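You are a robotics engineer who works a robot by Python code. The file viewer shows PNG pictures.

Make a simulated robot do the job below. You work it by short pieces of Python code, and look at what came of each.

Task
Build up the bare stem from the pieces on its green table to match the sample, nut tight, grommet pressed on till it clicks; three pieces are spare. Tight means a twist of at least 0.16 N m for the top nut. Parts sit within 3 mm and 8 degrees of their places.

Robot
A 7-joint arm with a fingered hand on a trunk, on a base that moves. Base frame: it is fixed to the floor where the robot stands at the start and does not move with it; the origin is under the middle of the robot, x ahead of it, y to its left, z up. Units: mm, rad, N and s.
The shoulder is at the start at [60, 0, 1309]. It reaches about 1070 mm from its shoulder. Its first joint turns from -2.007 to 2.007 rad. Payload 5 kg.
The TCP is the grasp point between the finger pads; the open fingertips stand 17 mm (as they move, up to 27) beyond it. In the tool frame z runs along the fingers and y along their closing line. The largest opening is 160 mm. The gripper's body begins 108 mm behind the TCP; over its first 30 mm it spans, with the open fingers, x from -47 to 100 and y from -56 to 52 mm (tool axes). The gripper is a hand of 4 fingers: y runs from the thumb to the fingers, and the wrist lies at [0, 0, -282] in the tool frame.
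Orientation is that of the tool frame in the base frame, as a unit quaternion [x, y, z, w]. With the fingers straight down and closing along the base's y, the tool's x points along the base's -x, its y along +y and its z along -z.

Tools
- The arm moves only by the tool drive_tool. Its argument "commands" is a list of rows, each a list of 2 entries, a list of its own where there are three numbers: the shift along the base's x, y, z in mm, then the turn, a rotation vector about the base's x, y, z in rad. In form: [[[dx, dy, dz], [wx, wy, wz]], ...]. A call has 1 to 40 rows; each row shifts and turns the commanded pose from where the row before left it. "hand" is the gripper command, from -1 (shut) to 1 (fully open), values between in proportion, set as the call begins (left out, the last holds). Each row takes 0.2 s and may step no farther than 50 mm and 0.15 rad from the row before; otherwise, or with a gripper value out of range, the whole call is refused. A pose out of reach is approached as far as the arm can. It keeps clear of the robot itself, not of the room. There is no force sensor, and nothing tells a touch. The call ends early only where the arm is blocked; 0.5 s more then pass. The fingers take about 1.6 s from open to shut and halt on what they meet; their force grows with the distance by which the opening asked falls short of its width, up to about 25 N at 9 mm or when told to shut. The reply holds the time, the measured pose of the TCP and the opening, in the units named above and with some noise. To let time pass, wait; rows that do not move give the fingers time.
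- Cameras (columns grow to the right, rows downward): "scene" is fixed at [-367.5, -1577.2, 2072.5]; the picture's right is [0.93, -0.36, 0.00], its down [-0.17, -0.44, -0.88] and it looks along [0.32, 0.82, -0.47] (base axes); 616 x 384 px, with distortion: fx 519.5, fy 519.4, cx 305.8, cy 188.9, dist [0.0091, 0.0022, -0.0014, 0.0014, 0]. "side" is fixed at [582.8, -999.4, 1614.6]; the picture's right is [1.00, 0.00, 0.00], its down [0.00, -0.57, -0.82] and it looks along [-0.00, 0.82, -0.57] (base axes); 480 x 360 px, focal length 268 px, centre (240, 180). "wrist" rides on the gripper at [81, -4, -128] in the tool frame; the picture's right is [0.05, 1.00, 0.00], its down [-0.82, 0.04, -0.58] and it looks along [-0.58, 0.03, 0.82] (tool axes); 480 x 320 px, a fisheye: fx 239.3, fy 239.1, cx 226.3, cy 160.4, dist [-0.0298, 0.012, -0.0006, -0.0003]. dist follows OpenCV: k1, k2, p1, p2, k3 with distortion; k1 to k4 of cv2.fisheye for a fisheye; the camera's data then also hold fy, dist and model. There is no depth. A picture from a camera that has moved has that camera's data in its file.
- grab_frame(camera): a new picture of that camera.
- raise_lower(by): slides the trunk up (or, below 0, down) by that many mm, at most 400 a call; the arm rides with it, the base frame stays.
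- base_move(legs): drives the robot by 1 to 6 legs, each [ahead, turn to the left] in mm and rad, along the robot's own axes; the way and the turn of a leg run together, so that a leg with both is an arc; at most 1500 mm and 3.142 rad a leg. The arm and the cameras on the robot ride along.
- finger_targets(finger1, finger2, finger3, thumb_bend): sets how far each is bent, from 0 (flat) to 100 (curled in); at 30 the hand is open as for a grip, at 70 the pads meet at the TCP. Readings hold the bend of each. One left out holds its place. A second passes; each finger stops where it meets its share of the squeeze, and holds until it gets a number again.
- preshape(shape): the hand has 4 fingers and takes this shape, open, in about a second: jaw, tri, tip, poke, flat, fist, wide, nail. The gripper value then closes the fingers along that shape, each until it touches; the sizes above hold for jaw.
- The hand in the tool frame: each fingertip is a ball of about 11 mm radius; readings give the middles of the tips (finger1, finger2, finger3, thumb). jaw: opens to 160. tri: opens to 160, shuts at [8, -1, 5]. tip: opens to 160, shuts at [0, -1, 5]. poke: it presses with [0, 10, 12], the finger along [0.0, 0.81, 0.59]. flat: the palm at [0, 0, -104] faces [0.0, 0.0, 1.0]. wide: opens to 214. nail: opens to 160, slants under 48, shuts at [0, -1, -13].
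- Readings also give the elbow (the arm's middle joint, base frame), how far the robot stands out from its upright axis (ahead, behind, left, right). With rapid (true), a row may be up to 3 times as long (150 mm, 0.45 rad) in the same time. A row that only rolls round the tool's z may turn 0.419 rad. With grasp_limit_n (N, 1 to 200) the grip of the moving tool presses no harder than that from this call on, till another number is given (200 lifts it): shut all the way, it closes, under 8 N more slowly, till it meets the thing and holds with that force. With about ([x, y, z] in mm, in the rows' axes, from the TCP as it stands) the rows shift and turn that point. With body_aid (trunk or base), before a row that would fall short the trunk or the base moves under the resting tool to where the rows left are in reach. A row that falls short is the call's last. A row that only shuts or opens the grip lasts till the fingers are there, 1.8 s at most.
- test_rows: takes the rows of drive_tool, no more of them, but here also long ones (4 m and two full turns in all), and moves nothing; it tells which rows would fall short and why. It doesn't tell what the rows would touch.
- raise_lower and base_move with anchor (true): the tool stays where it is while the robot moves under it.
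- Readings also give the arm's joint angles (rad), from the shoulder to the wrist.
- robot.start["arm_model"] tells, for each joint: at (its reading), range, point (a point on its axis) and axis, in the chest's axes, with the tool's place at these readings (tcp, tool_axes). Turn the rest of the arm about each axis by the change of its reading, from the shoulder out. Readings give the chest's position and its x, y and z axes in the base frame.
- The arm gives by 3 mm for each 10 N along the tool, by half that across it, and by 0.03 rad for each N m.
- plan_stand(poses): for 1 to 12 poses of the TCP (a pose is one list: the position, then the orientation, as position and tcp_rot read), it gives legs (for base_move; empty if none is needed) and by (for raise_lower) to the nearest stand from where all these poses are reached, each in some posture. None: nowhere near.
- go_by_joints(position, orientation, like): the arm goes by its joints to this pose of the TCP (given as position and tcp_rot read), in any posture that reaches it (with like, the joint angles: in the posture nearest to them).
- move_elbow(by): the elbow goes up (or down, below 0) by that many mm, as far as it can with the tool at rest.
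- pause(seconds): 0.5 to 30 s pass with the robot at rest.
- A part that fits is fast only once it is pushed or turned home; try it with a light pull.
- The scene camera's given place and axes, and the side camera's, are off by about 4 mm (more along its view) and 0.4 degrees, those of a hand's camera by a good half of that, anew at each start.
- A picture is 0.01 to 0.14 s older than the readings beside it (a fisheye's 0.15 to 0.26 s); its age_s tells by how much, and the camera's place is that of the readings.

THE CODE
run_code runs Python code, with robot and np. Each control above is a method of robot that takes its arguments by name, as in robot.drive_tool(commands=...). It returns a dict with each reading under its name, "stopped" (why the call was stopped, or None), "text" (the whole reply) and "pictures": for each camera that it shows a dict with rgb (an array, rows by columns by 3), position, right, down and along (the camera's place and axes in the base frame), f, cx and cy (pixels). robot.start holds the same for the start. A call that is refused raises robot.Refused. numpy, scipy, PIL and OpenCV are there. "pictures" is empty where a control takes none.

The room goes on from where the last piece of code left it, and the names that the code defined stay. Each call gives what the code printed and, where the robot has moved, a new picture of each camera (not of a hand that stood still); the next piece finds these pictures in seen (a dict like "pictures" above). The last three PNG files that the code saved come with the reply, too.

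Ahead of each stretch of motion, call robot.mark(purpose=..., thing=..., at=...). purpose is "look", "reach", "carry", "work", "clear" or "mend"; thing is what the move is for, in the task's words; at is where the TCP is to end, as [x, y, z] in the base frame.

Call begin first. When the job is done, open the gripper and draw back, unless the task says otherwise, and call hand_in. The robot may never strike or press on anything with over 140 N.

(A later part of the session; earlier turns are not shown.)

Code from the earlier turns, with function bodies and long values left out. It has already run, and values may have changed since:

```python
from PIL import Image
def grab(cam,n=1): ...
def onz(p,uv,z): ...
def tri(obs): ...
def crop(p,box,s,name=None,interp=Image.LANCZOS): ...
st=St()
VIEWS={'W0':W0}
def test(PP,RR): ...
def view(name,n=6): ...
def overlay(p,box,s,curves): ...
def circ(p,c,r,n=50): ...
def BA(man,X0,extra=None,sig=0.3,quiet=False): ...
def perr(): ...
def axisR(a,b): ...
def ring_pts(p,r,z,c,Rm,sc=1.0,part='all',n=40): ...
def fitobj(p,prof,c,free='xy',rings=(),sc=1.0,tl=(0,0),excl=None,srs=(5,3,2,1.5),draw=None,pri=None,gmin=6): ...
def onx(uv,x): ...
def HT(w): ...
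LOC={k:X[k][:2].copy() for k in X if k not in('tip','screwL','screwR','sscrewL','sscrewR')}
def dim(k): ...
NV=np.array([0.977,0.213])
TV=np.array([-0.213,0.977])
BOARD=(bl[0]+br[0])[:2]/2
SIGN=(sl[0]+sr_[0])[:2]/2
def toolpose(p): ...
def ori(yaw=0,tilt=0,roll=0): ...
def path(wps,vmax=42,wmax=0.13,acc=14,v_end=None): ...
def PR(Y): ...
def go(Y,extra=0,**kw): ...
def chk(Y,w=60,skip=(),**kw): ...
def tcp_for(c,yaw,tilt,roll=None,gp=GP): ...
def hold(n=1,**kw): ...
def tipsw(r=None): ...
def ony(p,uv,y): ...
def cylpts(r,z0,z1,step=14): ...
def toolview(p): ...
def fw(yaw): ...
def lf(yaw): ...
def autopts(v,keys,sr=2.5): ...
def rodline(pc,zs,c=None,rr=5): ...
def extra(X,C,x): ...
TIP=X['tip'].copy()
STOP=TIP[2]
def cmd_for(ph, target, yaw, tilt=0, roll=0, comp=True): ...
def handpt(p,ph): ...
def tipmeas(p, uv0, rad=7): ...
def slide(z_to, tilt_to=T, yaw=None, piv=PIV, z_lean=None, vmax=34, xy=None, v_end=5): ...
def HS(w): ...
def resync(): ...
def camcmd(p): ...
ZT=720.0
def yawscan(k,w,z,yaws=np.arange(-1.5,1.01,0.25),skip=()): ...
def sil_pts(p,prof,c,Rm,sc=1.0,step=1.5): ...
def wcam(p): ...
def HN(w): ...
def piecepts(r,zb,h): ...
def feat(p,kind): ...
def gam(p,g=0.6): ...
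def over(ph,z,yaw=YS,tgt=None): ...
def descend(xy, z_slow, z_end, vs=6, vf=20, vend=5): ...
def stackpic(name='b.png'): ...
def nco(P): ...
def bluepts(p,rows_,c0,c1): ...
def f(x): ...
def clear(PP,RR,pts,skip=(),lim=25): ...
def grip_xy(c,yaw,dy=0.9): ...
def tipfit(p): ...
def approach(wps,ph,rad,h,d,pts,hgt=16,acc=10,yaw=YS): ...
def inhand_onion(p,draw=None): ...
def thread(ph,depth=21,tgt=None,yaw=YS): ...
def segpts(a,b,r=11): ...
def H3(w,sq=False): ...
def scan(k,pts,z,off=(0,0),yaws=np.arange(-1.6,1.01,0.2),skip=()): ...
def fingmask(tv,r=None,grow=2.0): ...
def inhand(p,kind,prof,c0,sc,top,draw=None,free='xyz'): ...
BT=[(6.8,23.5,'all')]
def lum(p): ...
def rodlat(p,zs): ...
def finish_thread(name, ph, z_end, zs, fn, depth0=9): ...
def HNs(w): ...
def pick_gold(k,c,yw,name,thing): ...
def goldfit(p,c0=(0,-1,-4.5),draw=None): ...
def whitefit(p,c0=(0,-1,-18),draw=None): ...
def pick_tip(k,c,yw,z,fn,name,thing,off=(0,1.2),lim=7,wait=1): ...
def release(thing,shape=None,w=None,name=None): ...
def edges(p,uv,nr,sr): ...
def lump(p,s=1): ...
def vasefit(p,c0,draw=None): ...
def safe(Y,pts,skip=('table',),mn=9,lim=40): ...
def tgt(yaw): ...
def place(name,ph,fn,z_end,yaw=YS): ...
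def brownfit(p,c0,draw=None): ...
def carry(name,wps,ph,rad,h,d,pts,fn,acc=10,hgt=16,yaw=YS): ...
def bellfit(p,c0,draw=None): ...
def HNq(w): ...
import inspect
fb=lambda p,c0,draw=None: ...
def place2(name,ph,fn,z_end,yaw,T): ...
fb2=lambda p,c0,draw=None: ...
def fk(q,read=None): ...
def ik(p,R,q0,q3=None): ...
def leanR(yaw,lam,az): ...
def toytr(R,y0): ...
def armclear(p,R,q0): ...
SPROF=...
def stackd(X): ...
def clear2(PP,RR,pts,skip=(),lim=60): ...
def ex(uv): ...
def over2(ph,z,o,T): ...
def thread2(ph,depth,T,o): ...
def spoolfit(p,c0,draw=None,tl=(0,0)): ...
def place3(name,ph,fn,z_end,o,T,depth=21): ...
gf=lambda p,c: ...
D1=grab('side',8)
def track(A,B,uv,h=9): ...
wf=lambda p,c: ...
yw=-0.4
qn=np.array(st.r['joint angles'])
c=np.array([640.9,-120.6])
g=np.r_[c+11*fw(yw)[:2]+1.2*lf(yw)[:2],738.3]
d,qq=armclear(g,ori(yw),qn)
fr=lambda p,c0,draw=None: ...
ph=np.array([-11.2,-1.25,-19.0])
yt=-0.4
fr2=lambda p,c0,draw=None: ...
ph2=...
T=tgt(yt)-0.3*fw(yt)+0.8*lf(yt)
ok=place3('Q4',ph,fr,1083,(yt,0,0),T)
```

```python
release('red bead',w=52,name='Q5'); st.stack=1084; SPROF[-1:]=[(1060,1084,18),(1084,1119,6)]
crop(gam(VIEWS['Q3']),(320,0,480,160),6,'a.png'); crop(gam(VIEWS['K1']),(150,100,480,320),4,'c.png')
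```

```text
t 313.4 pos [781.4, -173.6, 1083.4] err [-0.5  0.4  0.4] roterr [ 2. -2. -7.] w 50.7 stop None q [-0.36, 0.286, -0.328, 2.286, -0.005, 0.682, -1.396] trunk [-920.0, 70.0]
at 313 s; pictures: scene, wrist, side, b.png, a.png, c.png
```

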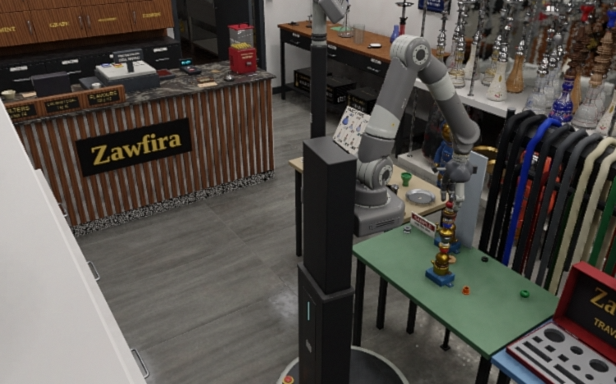

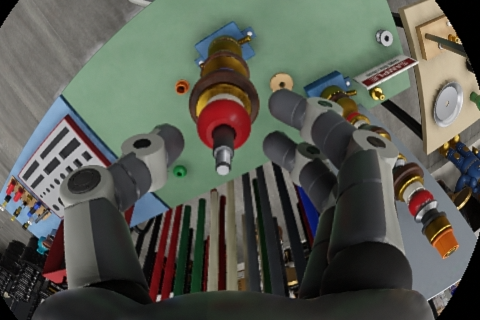

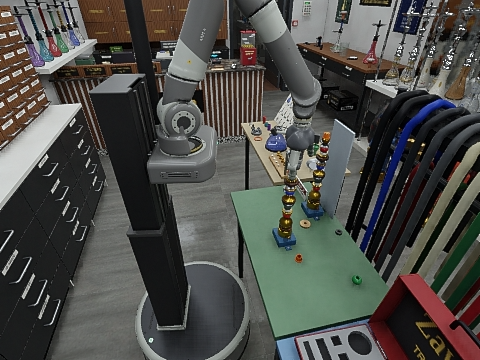

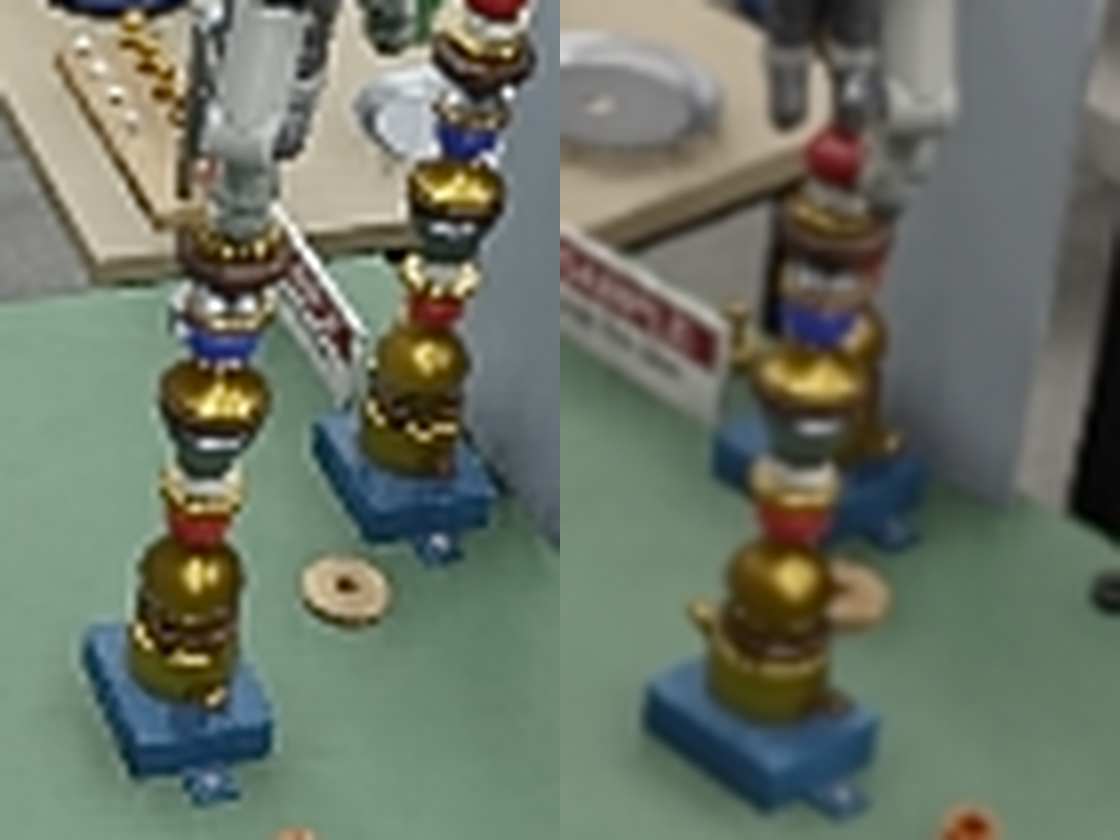

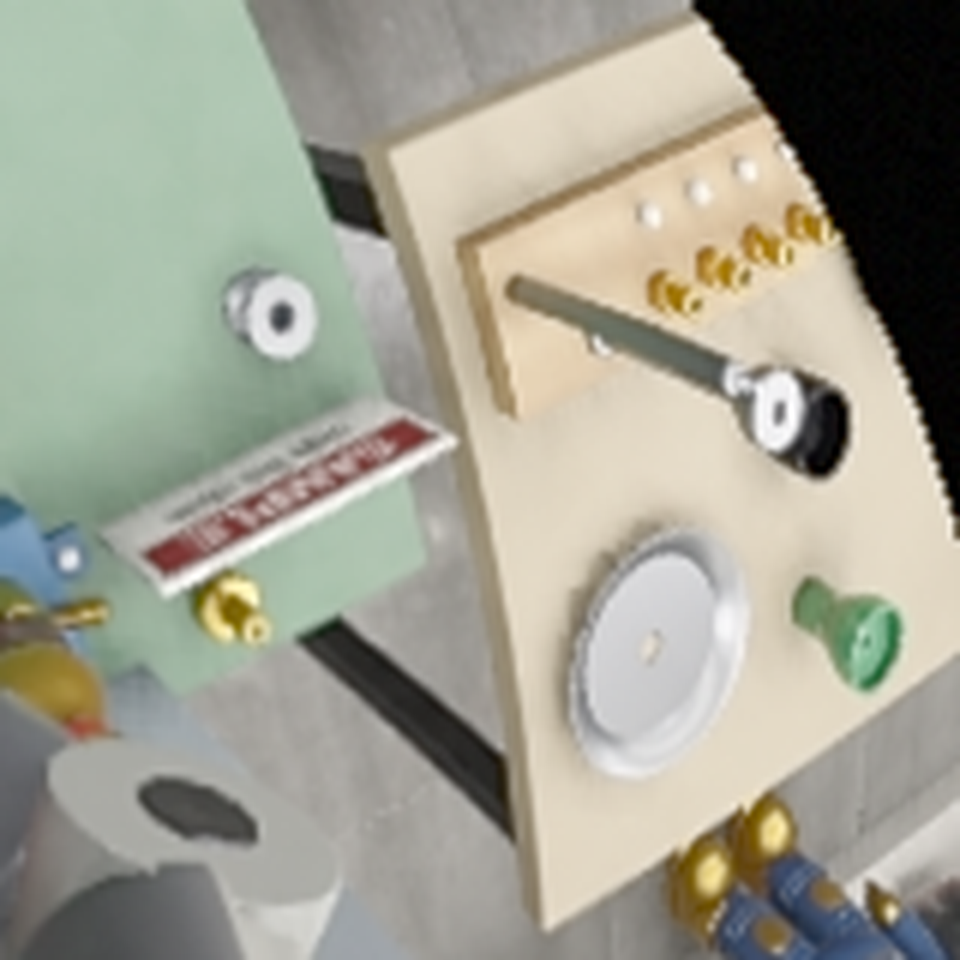

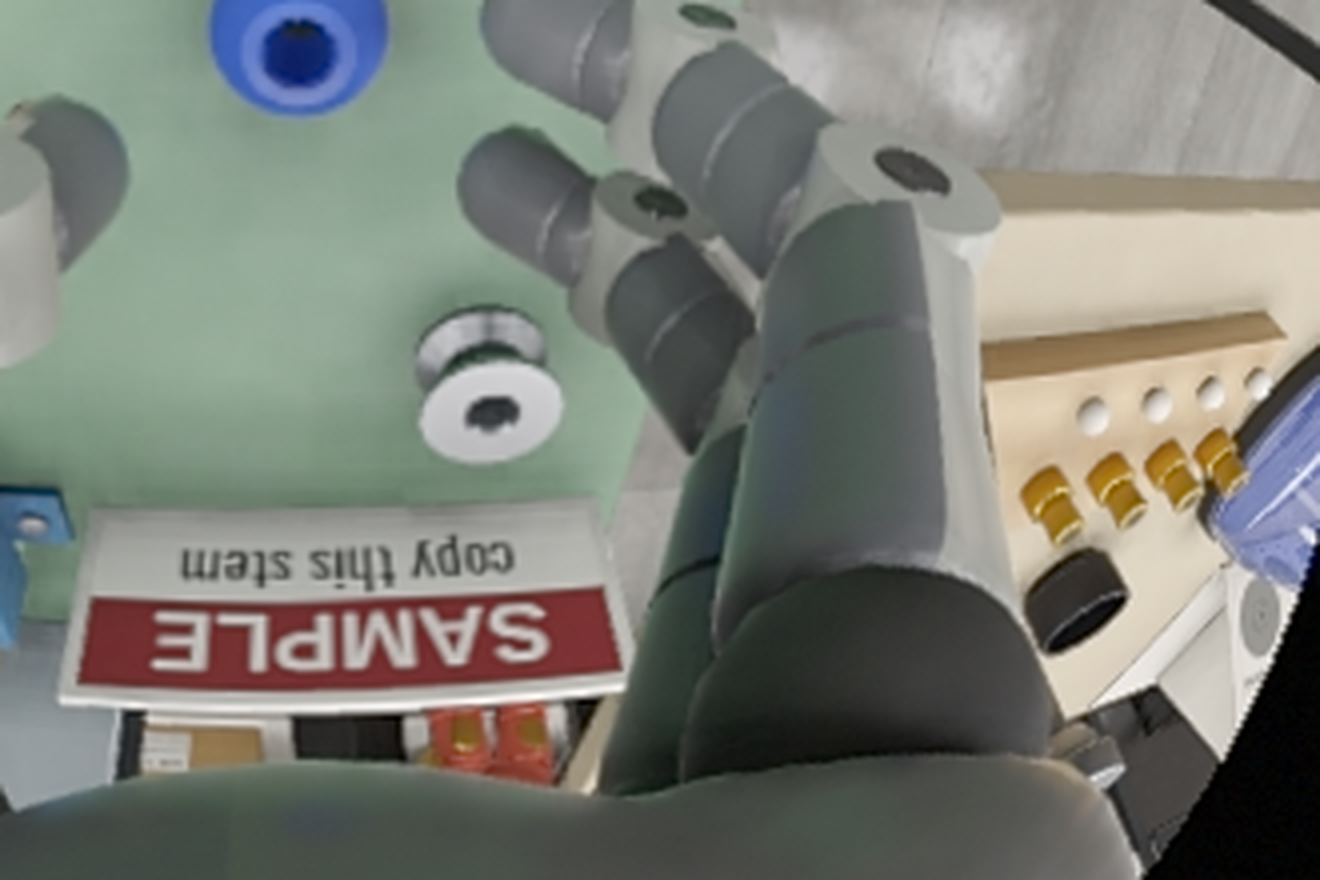

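```python
crop(gam(VIEWS['Q5']),(340,0,480,160),6,'a.png')
crop(gam(VIEWS['O5']) ,(200,0,480,160),4,'c.png')
Dx=robot.start['pictures']['side']; Dx=dict(Dx); Dx['rgbf']=Dx['rgb'].astype(np.float32)
crop(gam(Dx,0.8),(240,115,370,225),9,'b.png')
```

```text
at 313 s; pictures: a.png, c.png, b.png
```

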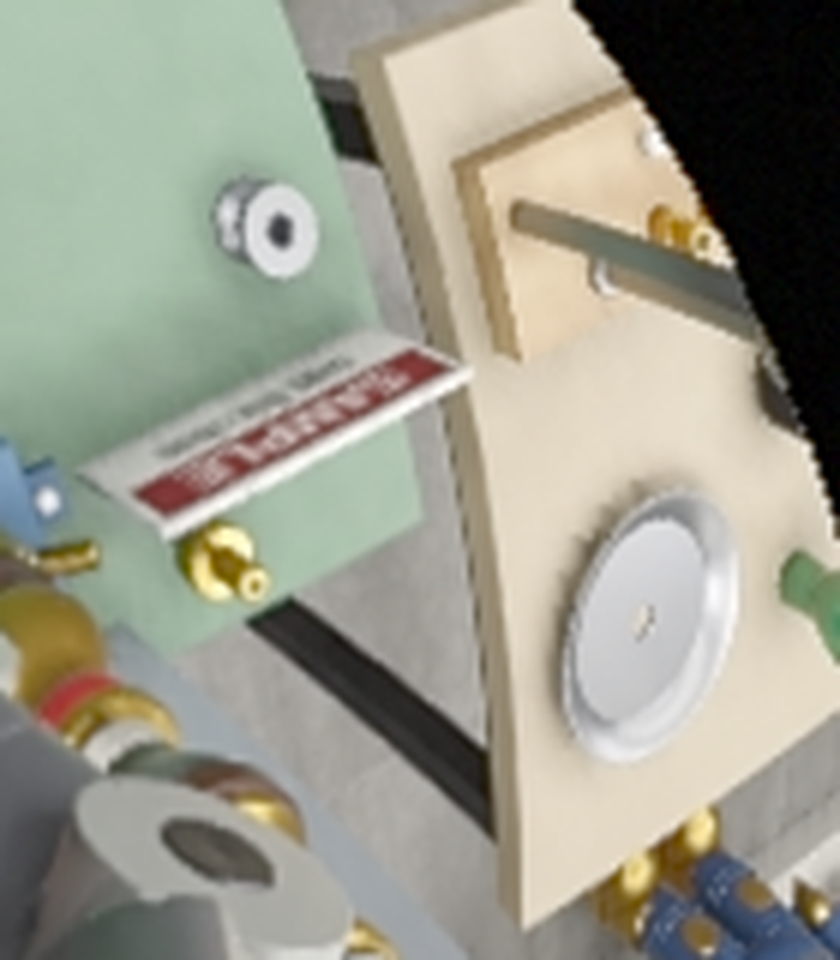

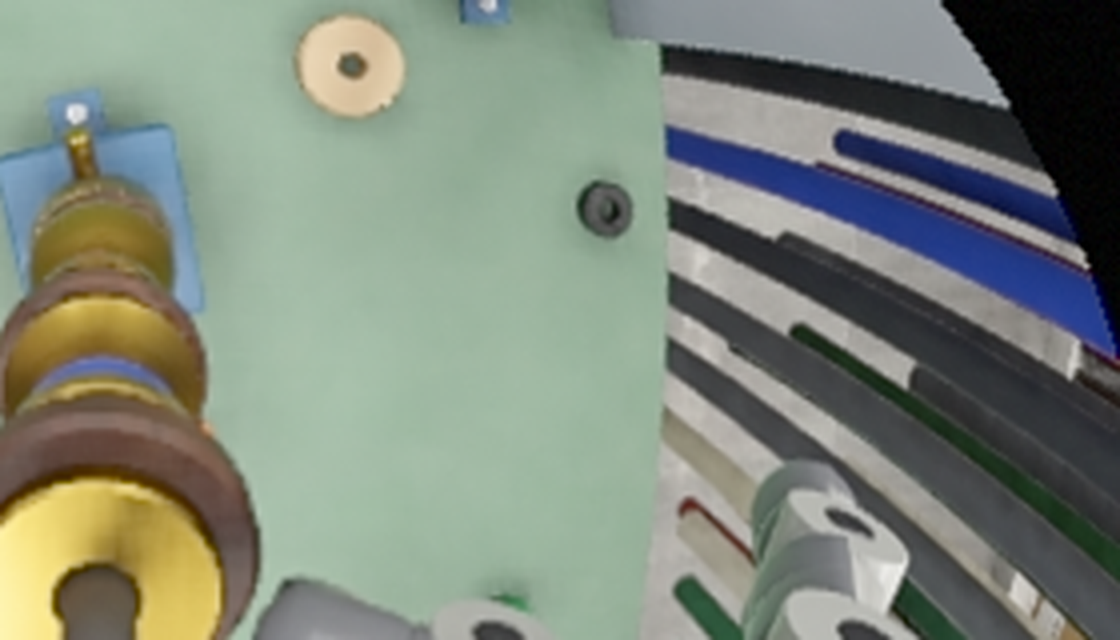

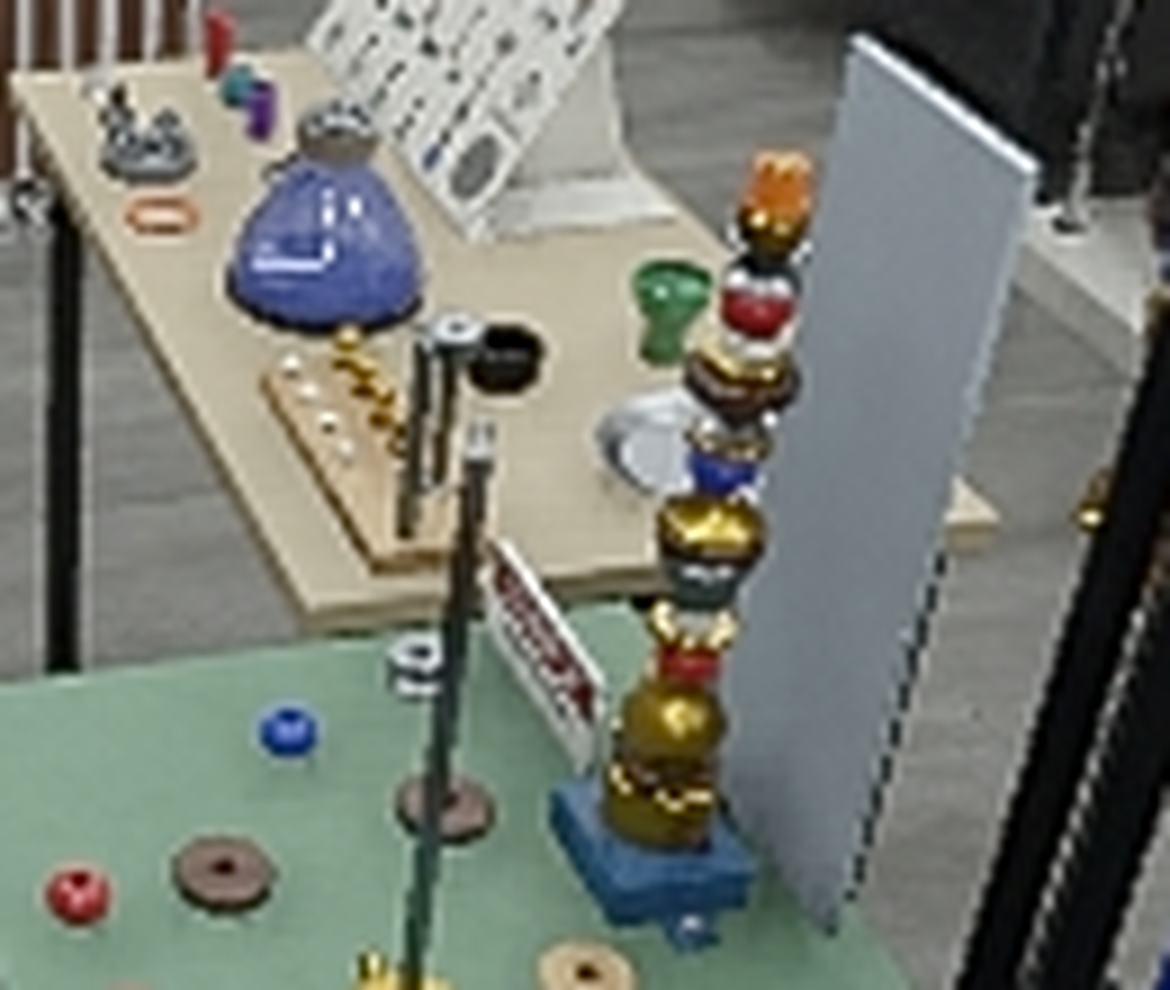

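```python
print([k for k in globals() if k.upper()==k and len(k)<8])
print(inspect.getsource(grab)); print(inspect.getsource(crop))
q3=wcam(VIEWS['Q3']); q5=wcam(VIEWS['Q5'])
sd=lambda u,v:(240+u/9-0.5,115+v/9-0.5); w3=lambda u,v:(320+u/6-0.5,v/6-0.5); w5=lambda u,v:(340+u/6-0.5,v/6-0.5)
for nm,a,b,c_ in (('corner',(305,612),(388,152),(383,57)),('farcorner',(1000,515),(548,930),(525,928)),('rodbase',(405,535),(515,288),(517,213)),('rod2 base',(435,488),(602,345),(605,280))):
    print(nm,tri([(D1,sd(*a)),(q3,w3(*b)),(q5,w5(*c_))]))
print('rodtop',tri([(D1,sd(425,340)),(q3,w3(738,378))])); print('rod2top',tri([(D1,sd(455,328)),(q3,w3(778,410))]))
print('table corner green',onz(q5,np.array(w5(420,515)),720),onz(q3,np.array(w3(425,562)),720))
print('nut',onz(q5,np.array(w5(255,582)),760),onz(q3,np.array(w3(256,627)),760))
print('board bottom left',onz(q5,np.array(w5(120,625)),720),onz(q3,np.array(w3(145,668)),720))
print('sign',tri([(q5,w5(470,372)),(q3,w3(458,438)),(D1,sd(497,540))]),tri([(q5,w5(168,535)),(q3,w3(166,590)),(D1,sd(607,690))]))
print(BOARD,SIGN,NV,TV)
```

```text
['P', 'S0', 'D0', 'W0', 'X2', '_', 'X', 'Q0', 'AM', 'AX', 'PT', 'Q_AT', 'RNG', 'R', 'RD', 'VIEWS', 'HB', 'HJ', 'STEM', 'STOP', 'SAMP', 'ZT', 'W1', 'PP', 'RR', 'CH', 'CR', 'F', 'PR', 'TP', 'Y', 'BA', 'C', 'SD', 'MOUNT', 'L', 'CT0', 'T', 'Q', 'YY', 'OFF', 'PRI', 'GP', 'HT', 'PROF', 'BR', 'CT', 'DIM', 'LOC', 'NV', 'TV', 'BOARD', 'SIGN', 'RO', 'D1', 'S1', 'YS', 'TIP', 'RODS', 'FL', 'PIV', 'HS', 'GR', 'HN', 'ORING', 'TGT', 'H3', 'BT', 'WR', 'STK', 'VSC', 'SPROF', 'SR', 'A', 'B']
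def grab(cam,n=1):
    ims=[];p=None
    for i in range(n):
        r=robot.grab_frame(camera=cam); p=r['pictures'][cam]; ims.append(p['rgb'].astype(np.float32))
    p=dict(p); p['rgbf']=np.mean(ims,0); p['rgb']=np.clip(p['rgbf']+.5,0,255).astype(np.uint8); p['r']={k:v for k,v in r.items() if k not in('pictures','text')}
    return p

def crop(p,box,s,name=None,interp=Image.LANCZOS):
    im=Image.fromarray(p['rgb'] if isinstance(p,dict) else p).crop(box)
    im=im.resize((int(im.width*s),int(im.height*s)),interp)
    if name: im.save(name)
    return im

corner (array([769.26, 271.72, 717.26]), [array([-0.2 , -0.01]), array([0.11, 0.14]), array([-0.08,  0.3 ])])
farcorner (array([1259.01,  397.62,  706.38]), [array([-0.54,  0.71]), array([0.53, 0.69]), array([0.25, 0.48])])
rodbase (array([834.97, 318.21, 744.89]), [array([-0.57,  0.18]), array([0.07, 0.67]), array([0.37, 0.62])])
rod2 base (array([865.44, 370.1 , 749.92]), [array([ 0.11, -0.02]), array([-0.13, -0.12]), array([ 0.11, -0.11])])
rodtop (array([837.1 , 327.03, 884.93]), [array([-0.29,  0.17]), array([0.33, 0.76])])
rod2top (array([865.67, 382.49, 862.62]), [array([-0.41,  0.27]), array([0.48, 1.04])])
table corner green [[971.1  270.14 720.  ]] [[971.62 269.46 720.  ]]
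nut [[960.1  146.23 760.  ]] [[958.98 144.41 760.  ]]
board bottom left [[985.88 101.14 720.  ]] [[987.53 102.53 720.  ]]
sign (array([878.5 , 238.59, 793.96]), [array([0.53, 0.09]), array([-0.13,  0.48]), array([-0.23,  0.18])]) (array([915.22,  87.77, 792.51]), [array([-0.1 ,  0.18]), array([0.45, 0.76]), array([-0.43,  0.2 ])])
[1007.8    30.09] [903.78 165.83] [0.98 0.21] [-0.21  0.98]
at 313 s; pictures: none, as the robot has not moved
```

```python
SIGN=np.array([898.5,163.5]); BOARD=np.array([1006.0,29.0])
b1=onz(q3,np.array(w3(478,245)),745)[0]; b2=onz(q3,np.array(w3(520,415)),745)[0]; print('block',b1,b2)
def extra(X):
    def cyl(c,r,zt): return np.hypot(np.maximum(np.linalg.norm(X[:,:2]-c,axis=1)-r,0),np.maximum(X[:,2]-zt,0)).min()
    def box(n0,n1,t0,t1,zt):
        n=X[:,:2]@NV; t=X[:,:2]@TV; return np.sqrt(np.maximum(np.maximum(n0-n,n-n1),0)**2+np.maximum(np.maximum(t0-t,t-t1),0)**2+np.maximum(X[:,2]-zt,0)**2).min()
    return dict(rod1=cyl([836,321],9,888),rod2=cyl([866,378],22,868),block=box(b1[:2]@NV-3,b2[:2]@NV+3,b1[:2]@TV-5,450,748),bowl=cyl([1075,500],30,790),
                case=box(560,900,-1300,-745,790),lid=box(825,920,-1300,-745,1015))
def clear3(PP,RR,pts,skip=('table',),lim=30):
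    d,w=clear2(PP,RR,pts,skip=skip,lim=lim)
    for p_,R in zip(PP,RR):
        for k,v in extra(R.apply(pts)+p_).items():
            if v<lim: d[k]=min(d.get(k,1e9),round(v))
    return d
LOC['spoolA']=np.array([831.0,186.0]); LOC['nut']=np.array([960.,145.5]); c=LOC['spoolA']
for yaw in (-3.3,-3.1,-2.9,-2.7,0.2,0.5,0.7):
    g=np.r_[c+12*fw(yaw)[:2]+1.2*lf(yaw)[:2],738]; print(yaw,clear3([g,g+[0,0,40],g+[0,0,80]],[ori(yaw)]*3,H3(50,True),skip=('table','spoolA'),lim=50))
yw=-2.95; g=np.r_[c+12*fw(yw)[:2]+1.2*lf(yw)[:2],778]
Y=path([(st.p-48*fw(yt)+[0,0,8],-0.45,0,0),([718,-70,1085],-0.95,0,0),([722,70,1010],-1.75,0,0),([785,165,890],-2.6,0,0),(g,yw,0,0)],vmax=44,acc=12,wmax=0.145)
PP,RR=PR(Y)
for i in range(len(PP)): print(Y[i,:4].round(1),clear3([PP[i]],[RR[i]],H3(51),lim=45))
test(PP,RR)
```

```text
block [810.35 297.32 745.  ] [894.76 316.23 745.  ]
-3.3 {'sign': 34, 'stack': 197, 'rod1': 39, 'block': 47}
-3.1 {'sign': 34, 'stack': 188, 'rod1': 45, 'block': 46}
-2.9 {'sign': 23, 'stack': 188, 'block': 49}
-2.7 {'sbase': 34, 'sign': 11, 'stack': 195}
0.2 {'sign': 26, 'stack': 257, 'rod1': 0, 'rod2': 30, 'block': 0}
0.5 {'sign': 11, 'stack': 268, 'rod1': 7, 'block': 0}
0.7 {'sign': 0, 'stack': 255, 'rod1': 29, 'block': 0}
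[ 781.9 -174.  1083.    -0.4] {'stack': 9}
[ 775.2 -172.8 1084.4   -0.4] {'stack': 8}
[ 758.1 -167.9 1087.9   -0.4] {'stack': 9}
[ 735.3 -151.4 1091.    -0.5] {'stack': 26}
[ 726.2 -127.3 1089.9   -0.6] {'stack': 39}
[ 721.3 -104.7 1088.3   -0.7] {'stack': 56}
[ 718.5  -82.3 1086.3   -0.9] {'stack': 75}
[ 718.   -58.4 1083.    -1. ] {'stack': 95}
[ 718.3  -32.8 1075.1   -1.2] {'stack': 110}
[ 718.8   -6.5 1062.9   -1.3] {'stack': 126}
[ 719.5   19.3 1047.5   -1.4] {'stack': 145}
[ 720.5   43.6 1030.6   -1.6] {'stack': 155}
[ 721.7   65.2 1013.9   -1.7] {'stack': 159}
[724.6  84.2 998.   -1.9] {'stack': 163}
[731.8 102.2 981.6  -2. ] {'stack': 168}
[742.  119.3 964.2  -2.1] {'stack': 171}
[754.1 135.3 945.4  -2.3] {'stack': 173}
[767.4 149.8 924.3  -2.4] {'stack': 176}
[781.  162.  899.4  -2.6] {'stack': 181}
[793.6 171.  866.9  -2.7] {'stack': 186}
[805.4 178.3 830.1  -2.8] {'stack': 188}
[813.3 181.6 802.2  -2.9] {'sign': 32, 'stack': 189}
[817.8 182.5 784.7  -2.9] {'sign': 29, 'spoolA': 32, 'stack': 188}
[819.4 182.5 778.   -3. ] {'sign': 28, 'spoolA': 26, 'stack': 188}
23 rows: every row is in reach
at 313 s; pictures: scene, wrist, side
```

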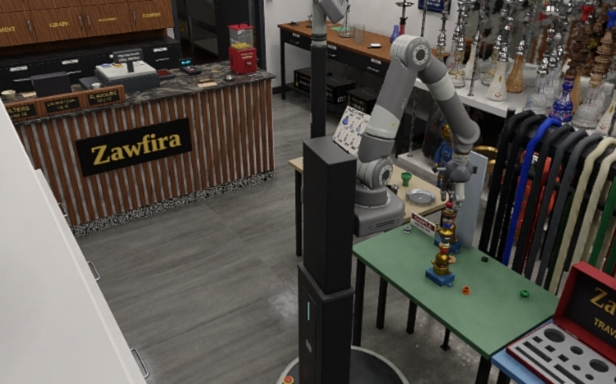

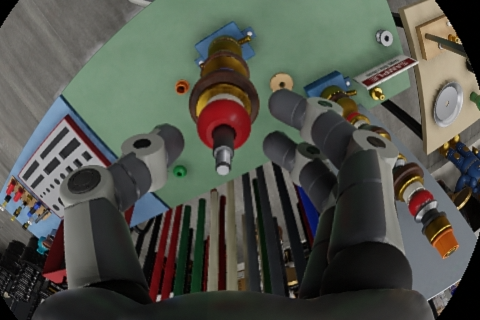

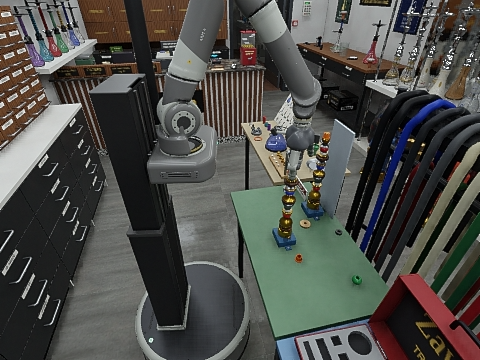

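```python
yw=-3.05; g=np.r_[c+12*fw(yw)[:2]+1.2*lf(yw)[:2],778]
Y=path([(st.p-20*fw(yt)+[0,0,4],-0.4,0,0),(st.p-50*fw(yt)+[0,0,8],-0.47,0,0),([718,-70,1085],-0.97,0,0),([722,70,1010],-1.8,0,0),([785,165,890],-2.68,0,0),(g,yw,0,0)],vmax=44,acc=12,wmax=0.145)
PP,RR=PR(Y); d=clear3(PP[3:],RR[3:],H3(51),lim=45); print(d)
if test(PP,RR) and min(d.values())>=12:
    robot.mark(purpose="reach",thing="chrome spool",at=[round(g[0]),round(g[1]),738])
    r=go(Y,extra=2); p=view('R1',10); pc=wcam(p)
    x,e,n=fitobj(pc,None,np.r_[c,ZT],'xy',[(18.08,22,'all'),(7.4,22,'all')],srs=(4,2.5,2,1.5),draw='a.png'); print(x,e,n)
    crop(gam(p),(0,0,480,200),2.8,'b.png')
```

```text
{'sign': 32, 'spoolA': 26, 'stack': 26}
23 rows: every row is in reach
t 318.6 pos [820.0, 183.4, 777.4] err [ 0.8 -0.3 -0.6] roterr [-2. -2. -4.] w 50.8 stop None q [-1.087, 1.342, -0.531, 1.454, 0.796, 0.73, 1.408] trunk [-920.0, 70.0]
[835.22 187.69 720.     0.     0.     1.  ] 0.24 80
at 319 s; pictures: scene, wrist, side, a.png, b.png
```

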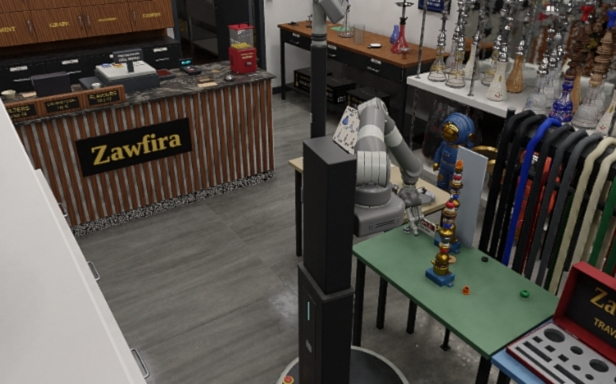

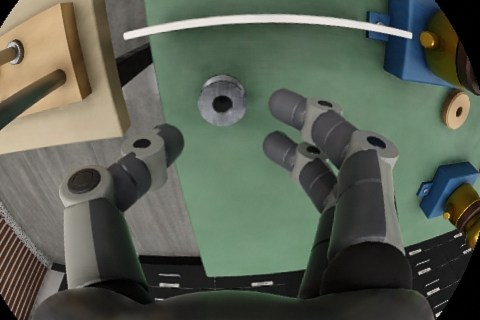

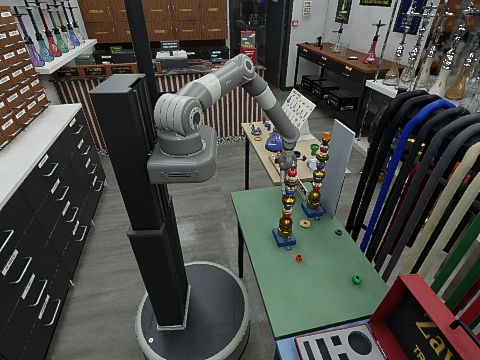

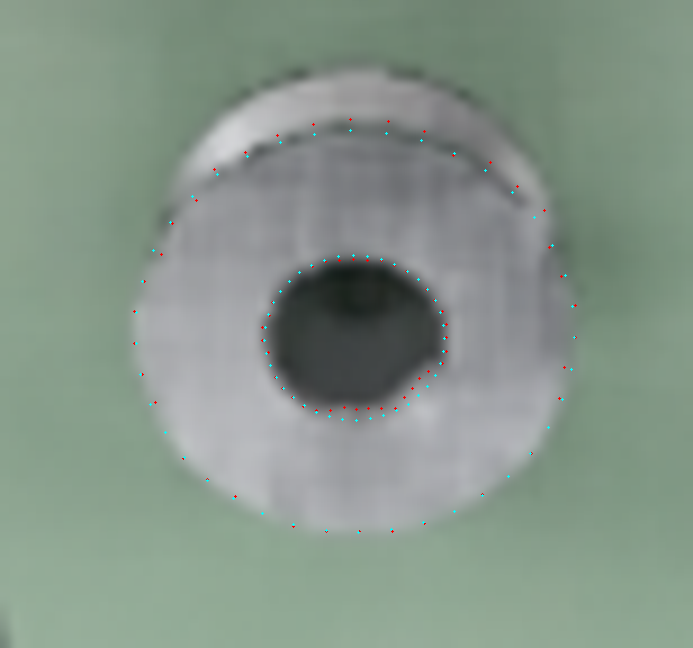

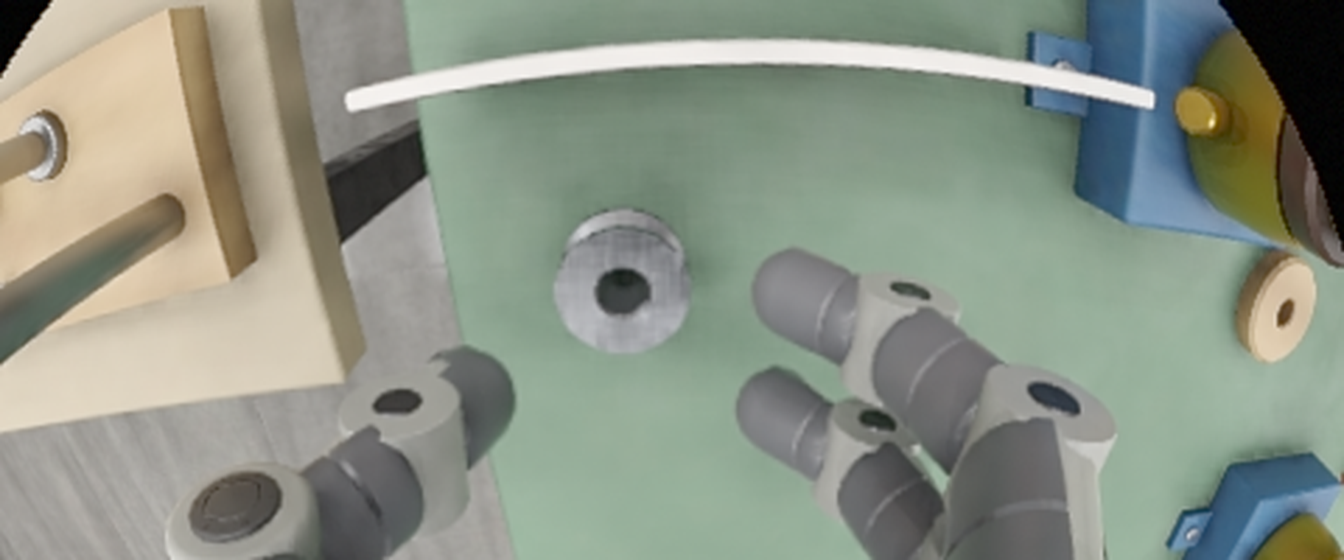

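```python
c=np.array([835.2,187.7]); sf=lambda p,c0,draw=None: spoolfit(p,c0,draw)
ph=pick_tip('spoolA',c,yw,738.0,sf,'R2','chrome spool',off=(12,1.0),lim=7,wait=1); print(ph)
if ph is not None:
    tv=toolview(VIEWS['R2b']); x,e,n=fitobj(tv,None,ph,'xyzab',[(18.08,22,'all'),(18.0,1.6,'near')],excl=ex,srs=(3,2,1.5),draw='b.png'); print(x,e,n)
```

```text
t 320.1 pos [822.6, 184.8, 738.9] err [-0.7 -0.8  0.9] roterr [-2. -2. -4.] w 50.8 stop None q [-1.063, 1.433, -0.513, 1.363, 0.81, 0.714, 1.428] trunk [-920.0, 70.0]
spool [-11.39  -1.19 -18.78] 0.14 36 bottom offset [0.5  0.09] 0.06 11
t 321.8 pos [822.5, 184.7, 739.0] err [-0.8 -0.9  1. ] roterr [-2. -2. -4.] w 18.0 stop None q [-1.061, 1.433, -0.511, 1.365, 0.812, 0.712, 1.426] trunk [-920.0, 70.0]
[[30.4, 18.4, 6.7], [-0.4, 18.8, 6.1], [-30.6, 120.3, -11.1], [-0.1, -21.1, 3.4]]
t 322.4 pos [822.6, 184.7, 738.7] err [-0.7 -0.9  0.7] roterr [-2. -2. -4.] w 17.7 stop None q [-1.063, 1.433, -0.513, 1.363, 0.81, 0.714, 1.428] trunk [-920.0, 70.0]
[[30.4, 18.4, 6.7], [0.0, 18.1, 5.6], [-30.1, 107.6, -1.2], [0.4, -19.5, 2.5]]
t 323.7 pos [822.1, 185.1, 778.5] err [-1.2 -0.5  0.5] roterr [-2. -2. -4.] w 17.8 stop None q [-1.082, 1.347, -0.531, 1.436, 0.782, 0.738, 1.419] trunk [-920.0, 70.0]
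[[30.4, 18.4, 6.7], [0.0, 18.1, 5.6], [-30.0, 100.3, 2.6], [0.4, -19.5, 2.5]]
spool [-16.79   0.67 -14.66] 0.37 32 bottom offset [ 1.39 -0.88] 0.04 11
[-16.79   0.67 -14.66]
[-14.51  -0.53 -15.86  -0.05  -0.07   1.  ] 0.11 45
at 324 s; pictures: scene, wrist, side, a.png, b.png
```

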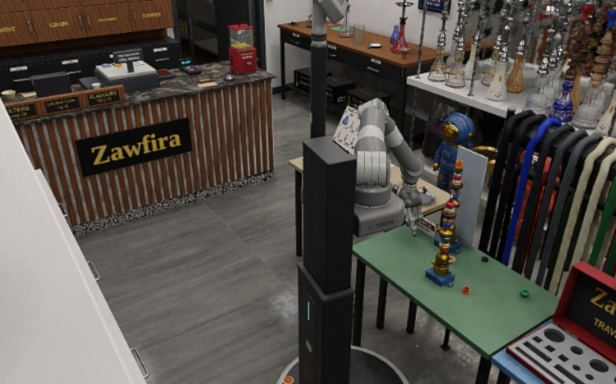

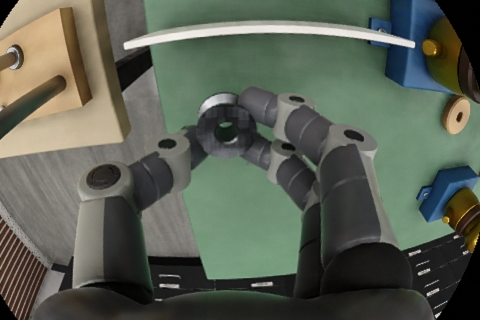

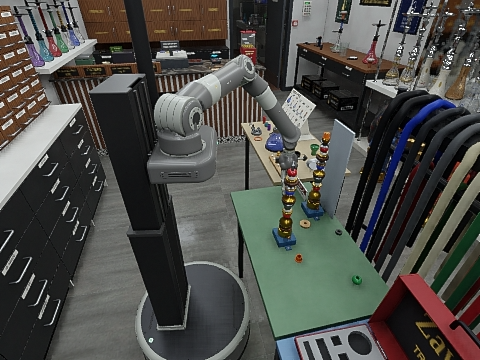

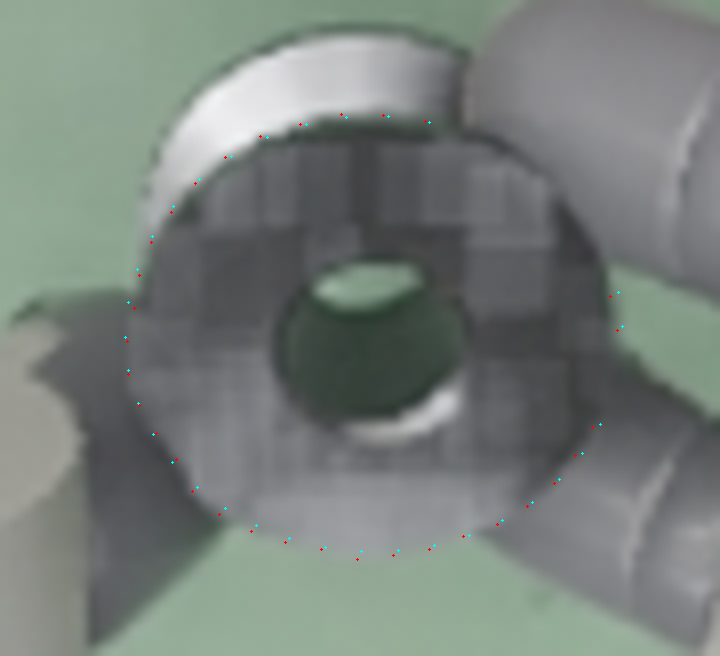

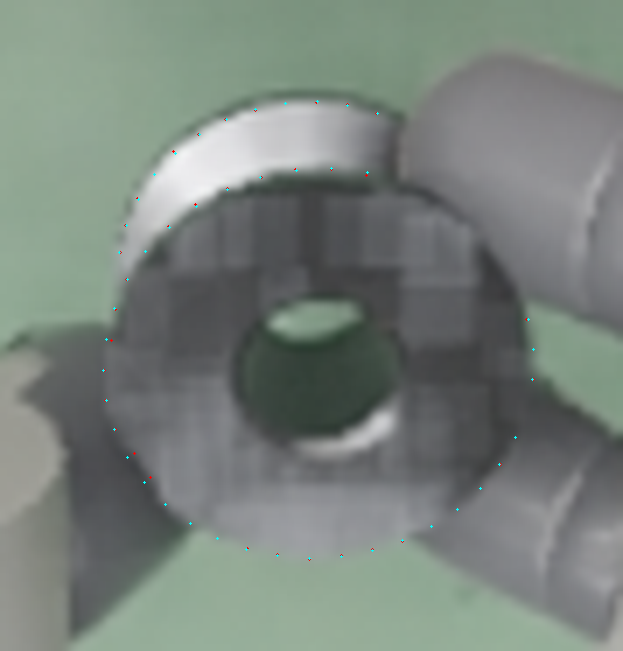

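```python
tl=(-0.06,-0.05); ph=np.array([-14.7,-0.6,-15.8]); yt=-1.5; o=(yt,-0.05,0.06); T=tgt(yt)-0.4*fw(yt)+0.3*lf(yt)
robot.mark(purpose="carry",thing="chrome spool",at=[772,-186,1103])
e=over2(ph,STOP+16,o,T)-52*fw(yt)
Y=path([([800,172,880],-2.82,0,0),([742,70,1040],-2.2,-0.02,0.02),([745,-55,1138],-1.7,-0.04,0.05),(e,*o)],vmax=44,acc=11,wmax=0.14)
PP,RR=PR(Y); pts=np.vstack([H3(18,True),piecepts(18,ph[2],22)+[-ph[0],ph[1],0]]); d=clear3(PP,RR,pts,lim=45); print(d)
if min(d.values())>=14 and test(PP,RR):
    r=go(Y,extra=2); p=view('R3',8); x2=spoolfit(p,ph,'a.png',tl); tm,e_=tipfit(p); dt=tm-T; print('tip',dt@fw(yt),dt@lf(yt),e_)
    Image.fromarray(overlay(gam(p),(160,60,290,200),6,[(circ(wcam(p),TIP,3),(255,0,0)),(circ(wcam(p),tm,3),(0,255,255))])).save('c.png')
```

```text
{'sign': 25, 'stack': 33, 'rod1': 44}
17 rows: every row is in reach
t 327.6 pos [766.9, -133.3, 1151.8] err [-1.4  0.7  1.5] roterr [ -2.  -5. -10.] w 17.8 stop None q [-0.845, 0.098, -0.73, 2.321, -0.04, 0.796, -0.232] trunk [-920.0, 70.0]
spool [-15.76  -0.58 -14.61] 0.17 34 bottom offset [ 0.56 -0.39] 0.22 12
tip -1.4793659336229836 1.471086204995912 0.21
at 328 s; pictures: scene, wrist, side, a.png, c.png
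```

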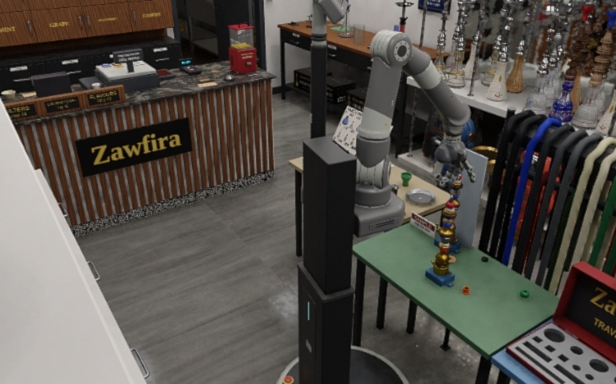

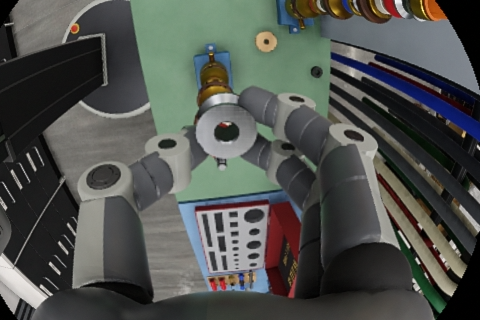

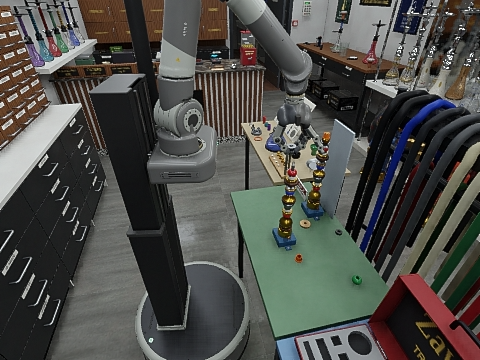

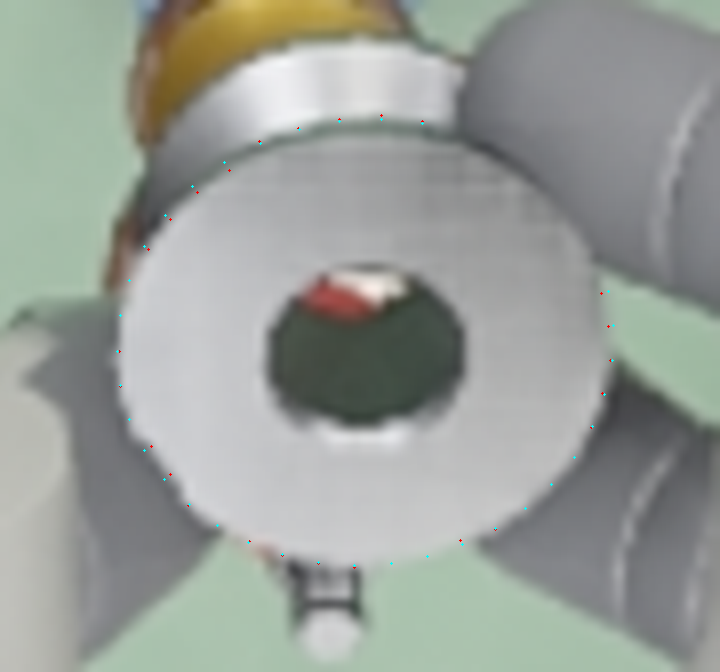

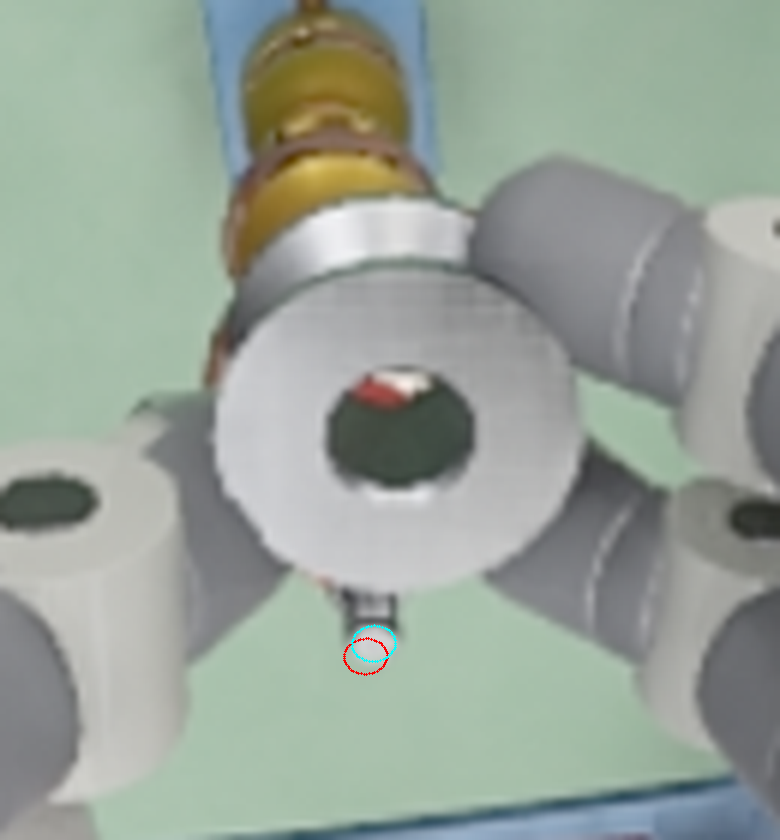

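```python
ph=np.array([-14.9,-0.8,-15.4]); T2=T-0.5*fw(yt)+0.8*lf(yt)
ok=place3('R4',ph,lambda p,c:spoolfit(p,c,None,tl),1102,o,T2); print(ok)
```

```text
t 330.1 pos [773.1, -186.3, 1113.1] err [ 0.1 -0.8  0.2] roterr [ 1. -5. -6.] w 17.7 stop None q [-0.73, 0.211, -0.782, 2.351, 0.176, 0.705, -0.536] trunk [-920.0, 70.0]
spool [-15.72  -0.58 -14.68] 0.2 34 bottom offset [ 0.4  -0.01] 0.1 12
free True
t 330.8 pos [772.4, -186.2, 1101.9] err [-0.6 -0.7 -0.1] roterr [ 1. -5. -4.] w 17.7 stop None q [-0.703, 0.243, -0.757, 2.356, 0.229, 0.677, -0.569] trunk [-920.0, 70.0]
True
at 331 s; pictures: scene, wrist, side, a.png
```

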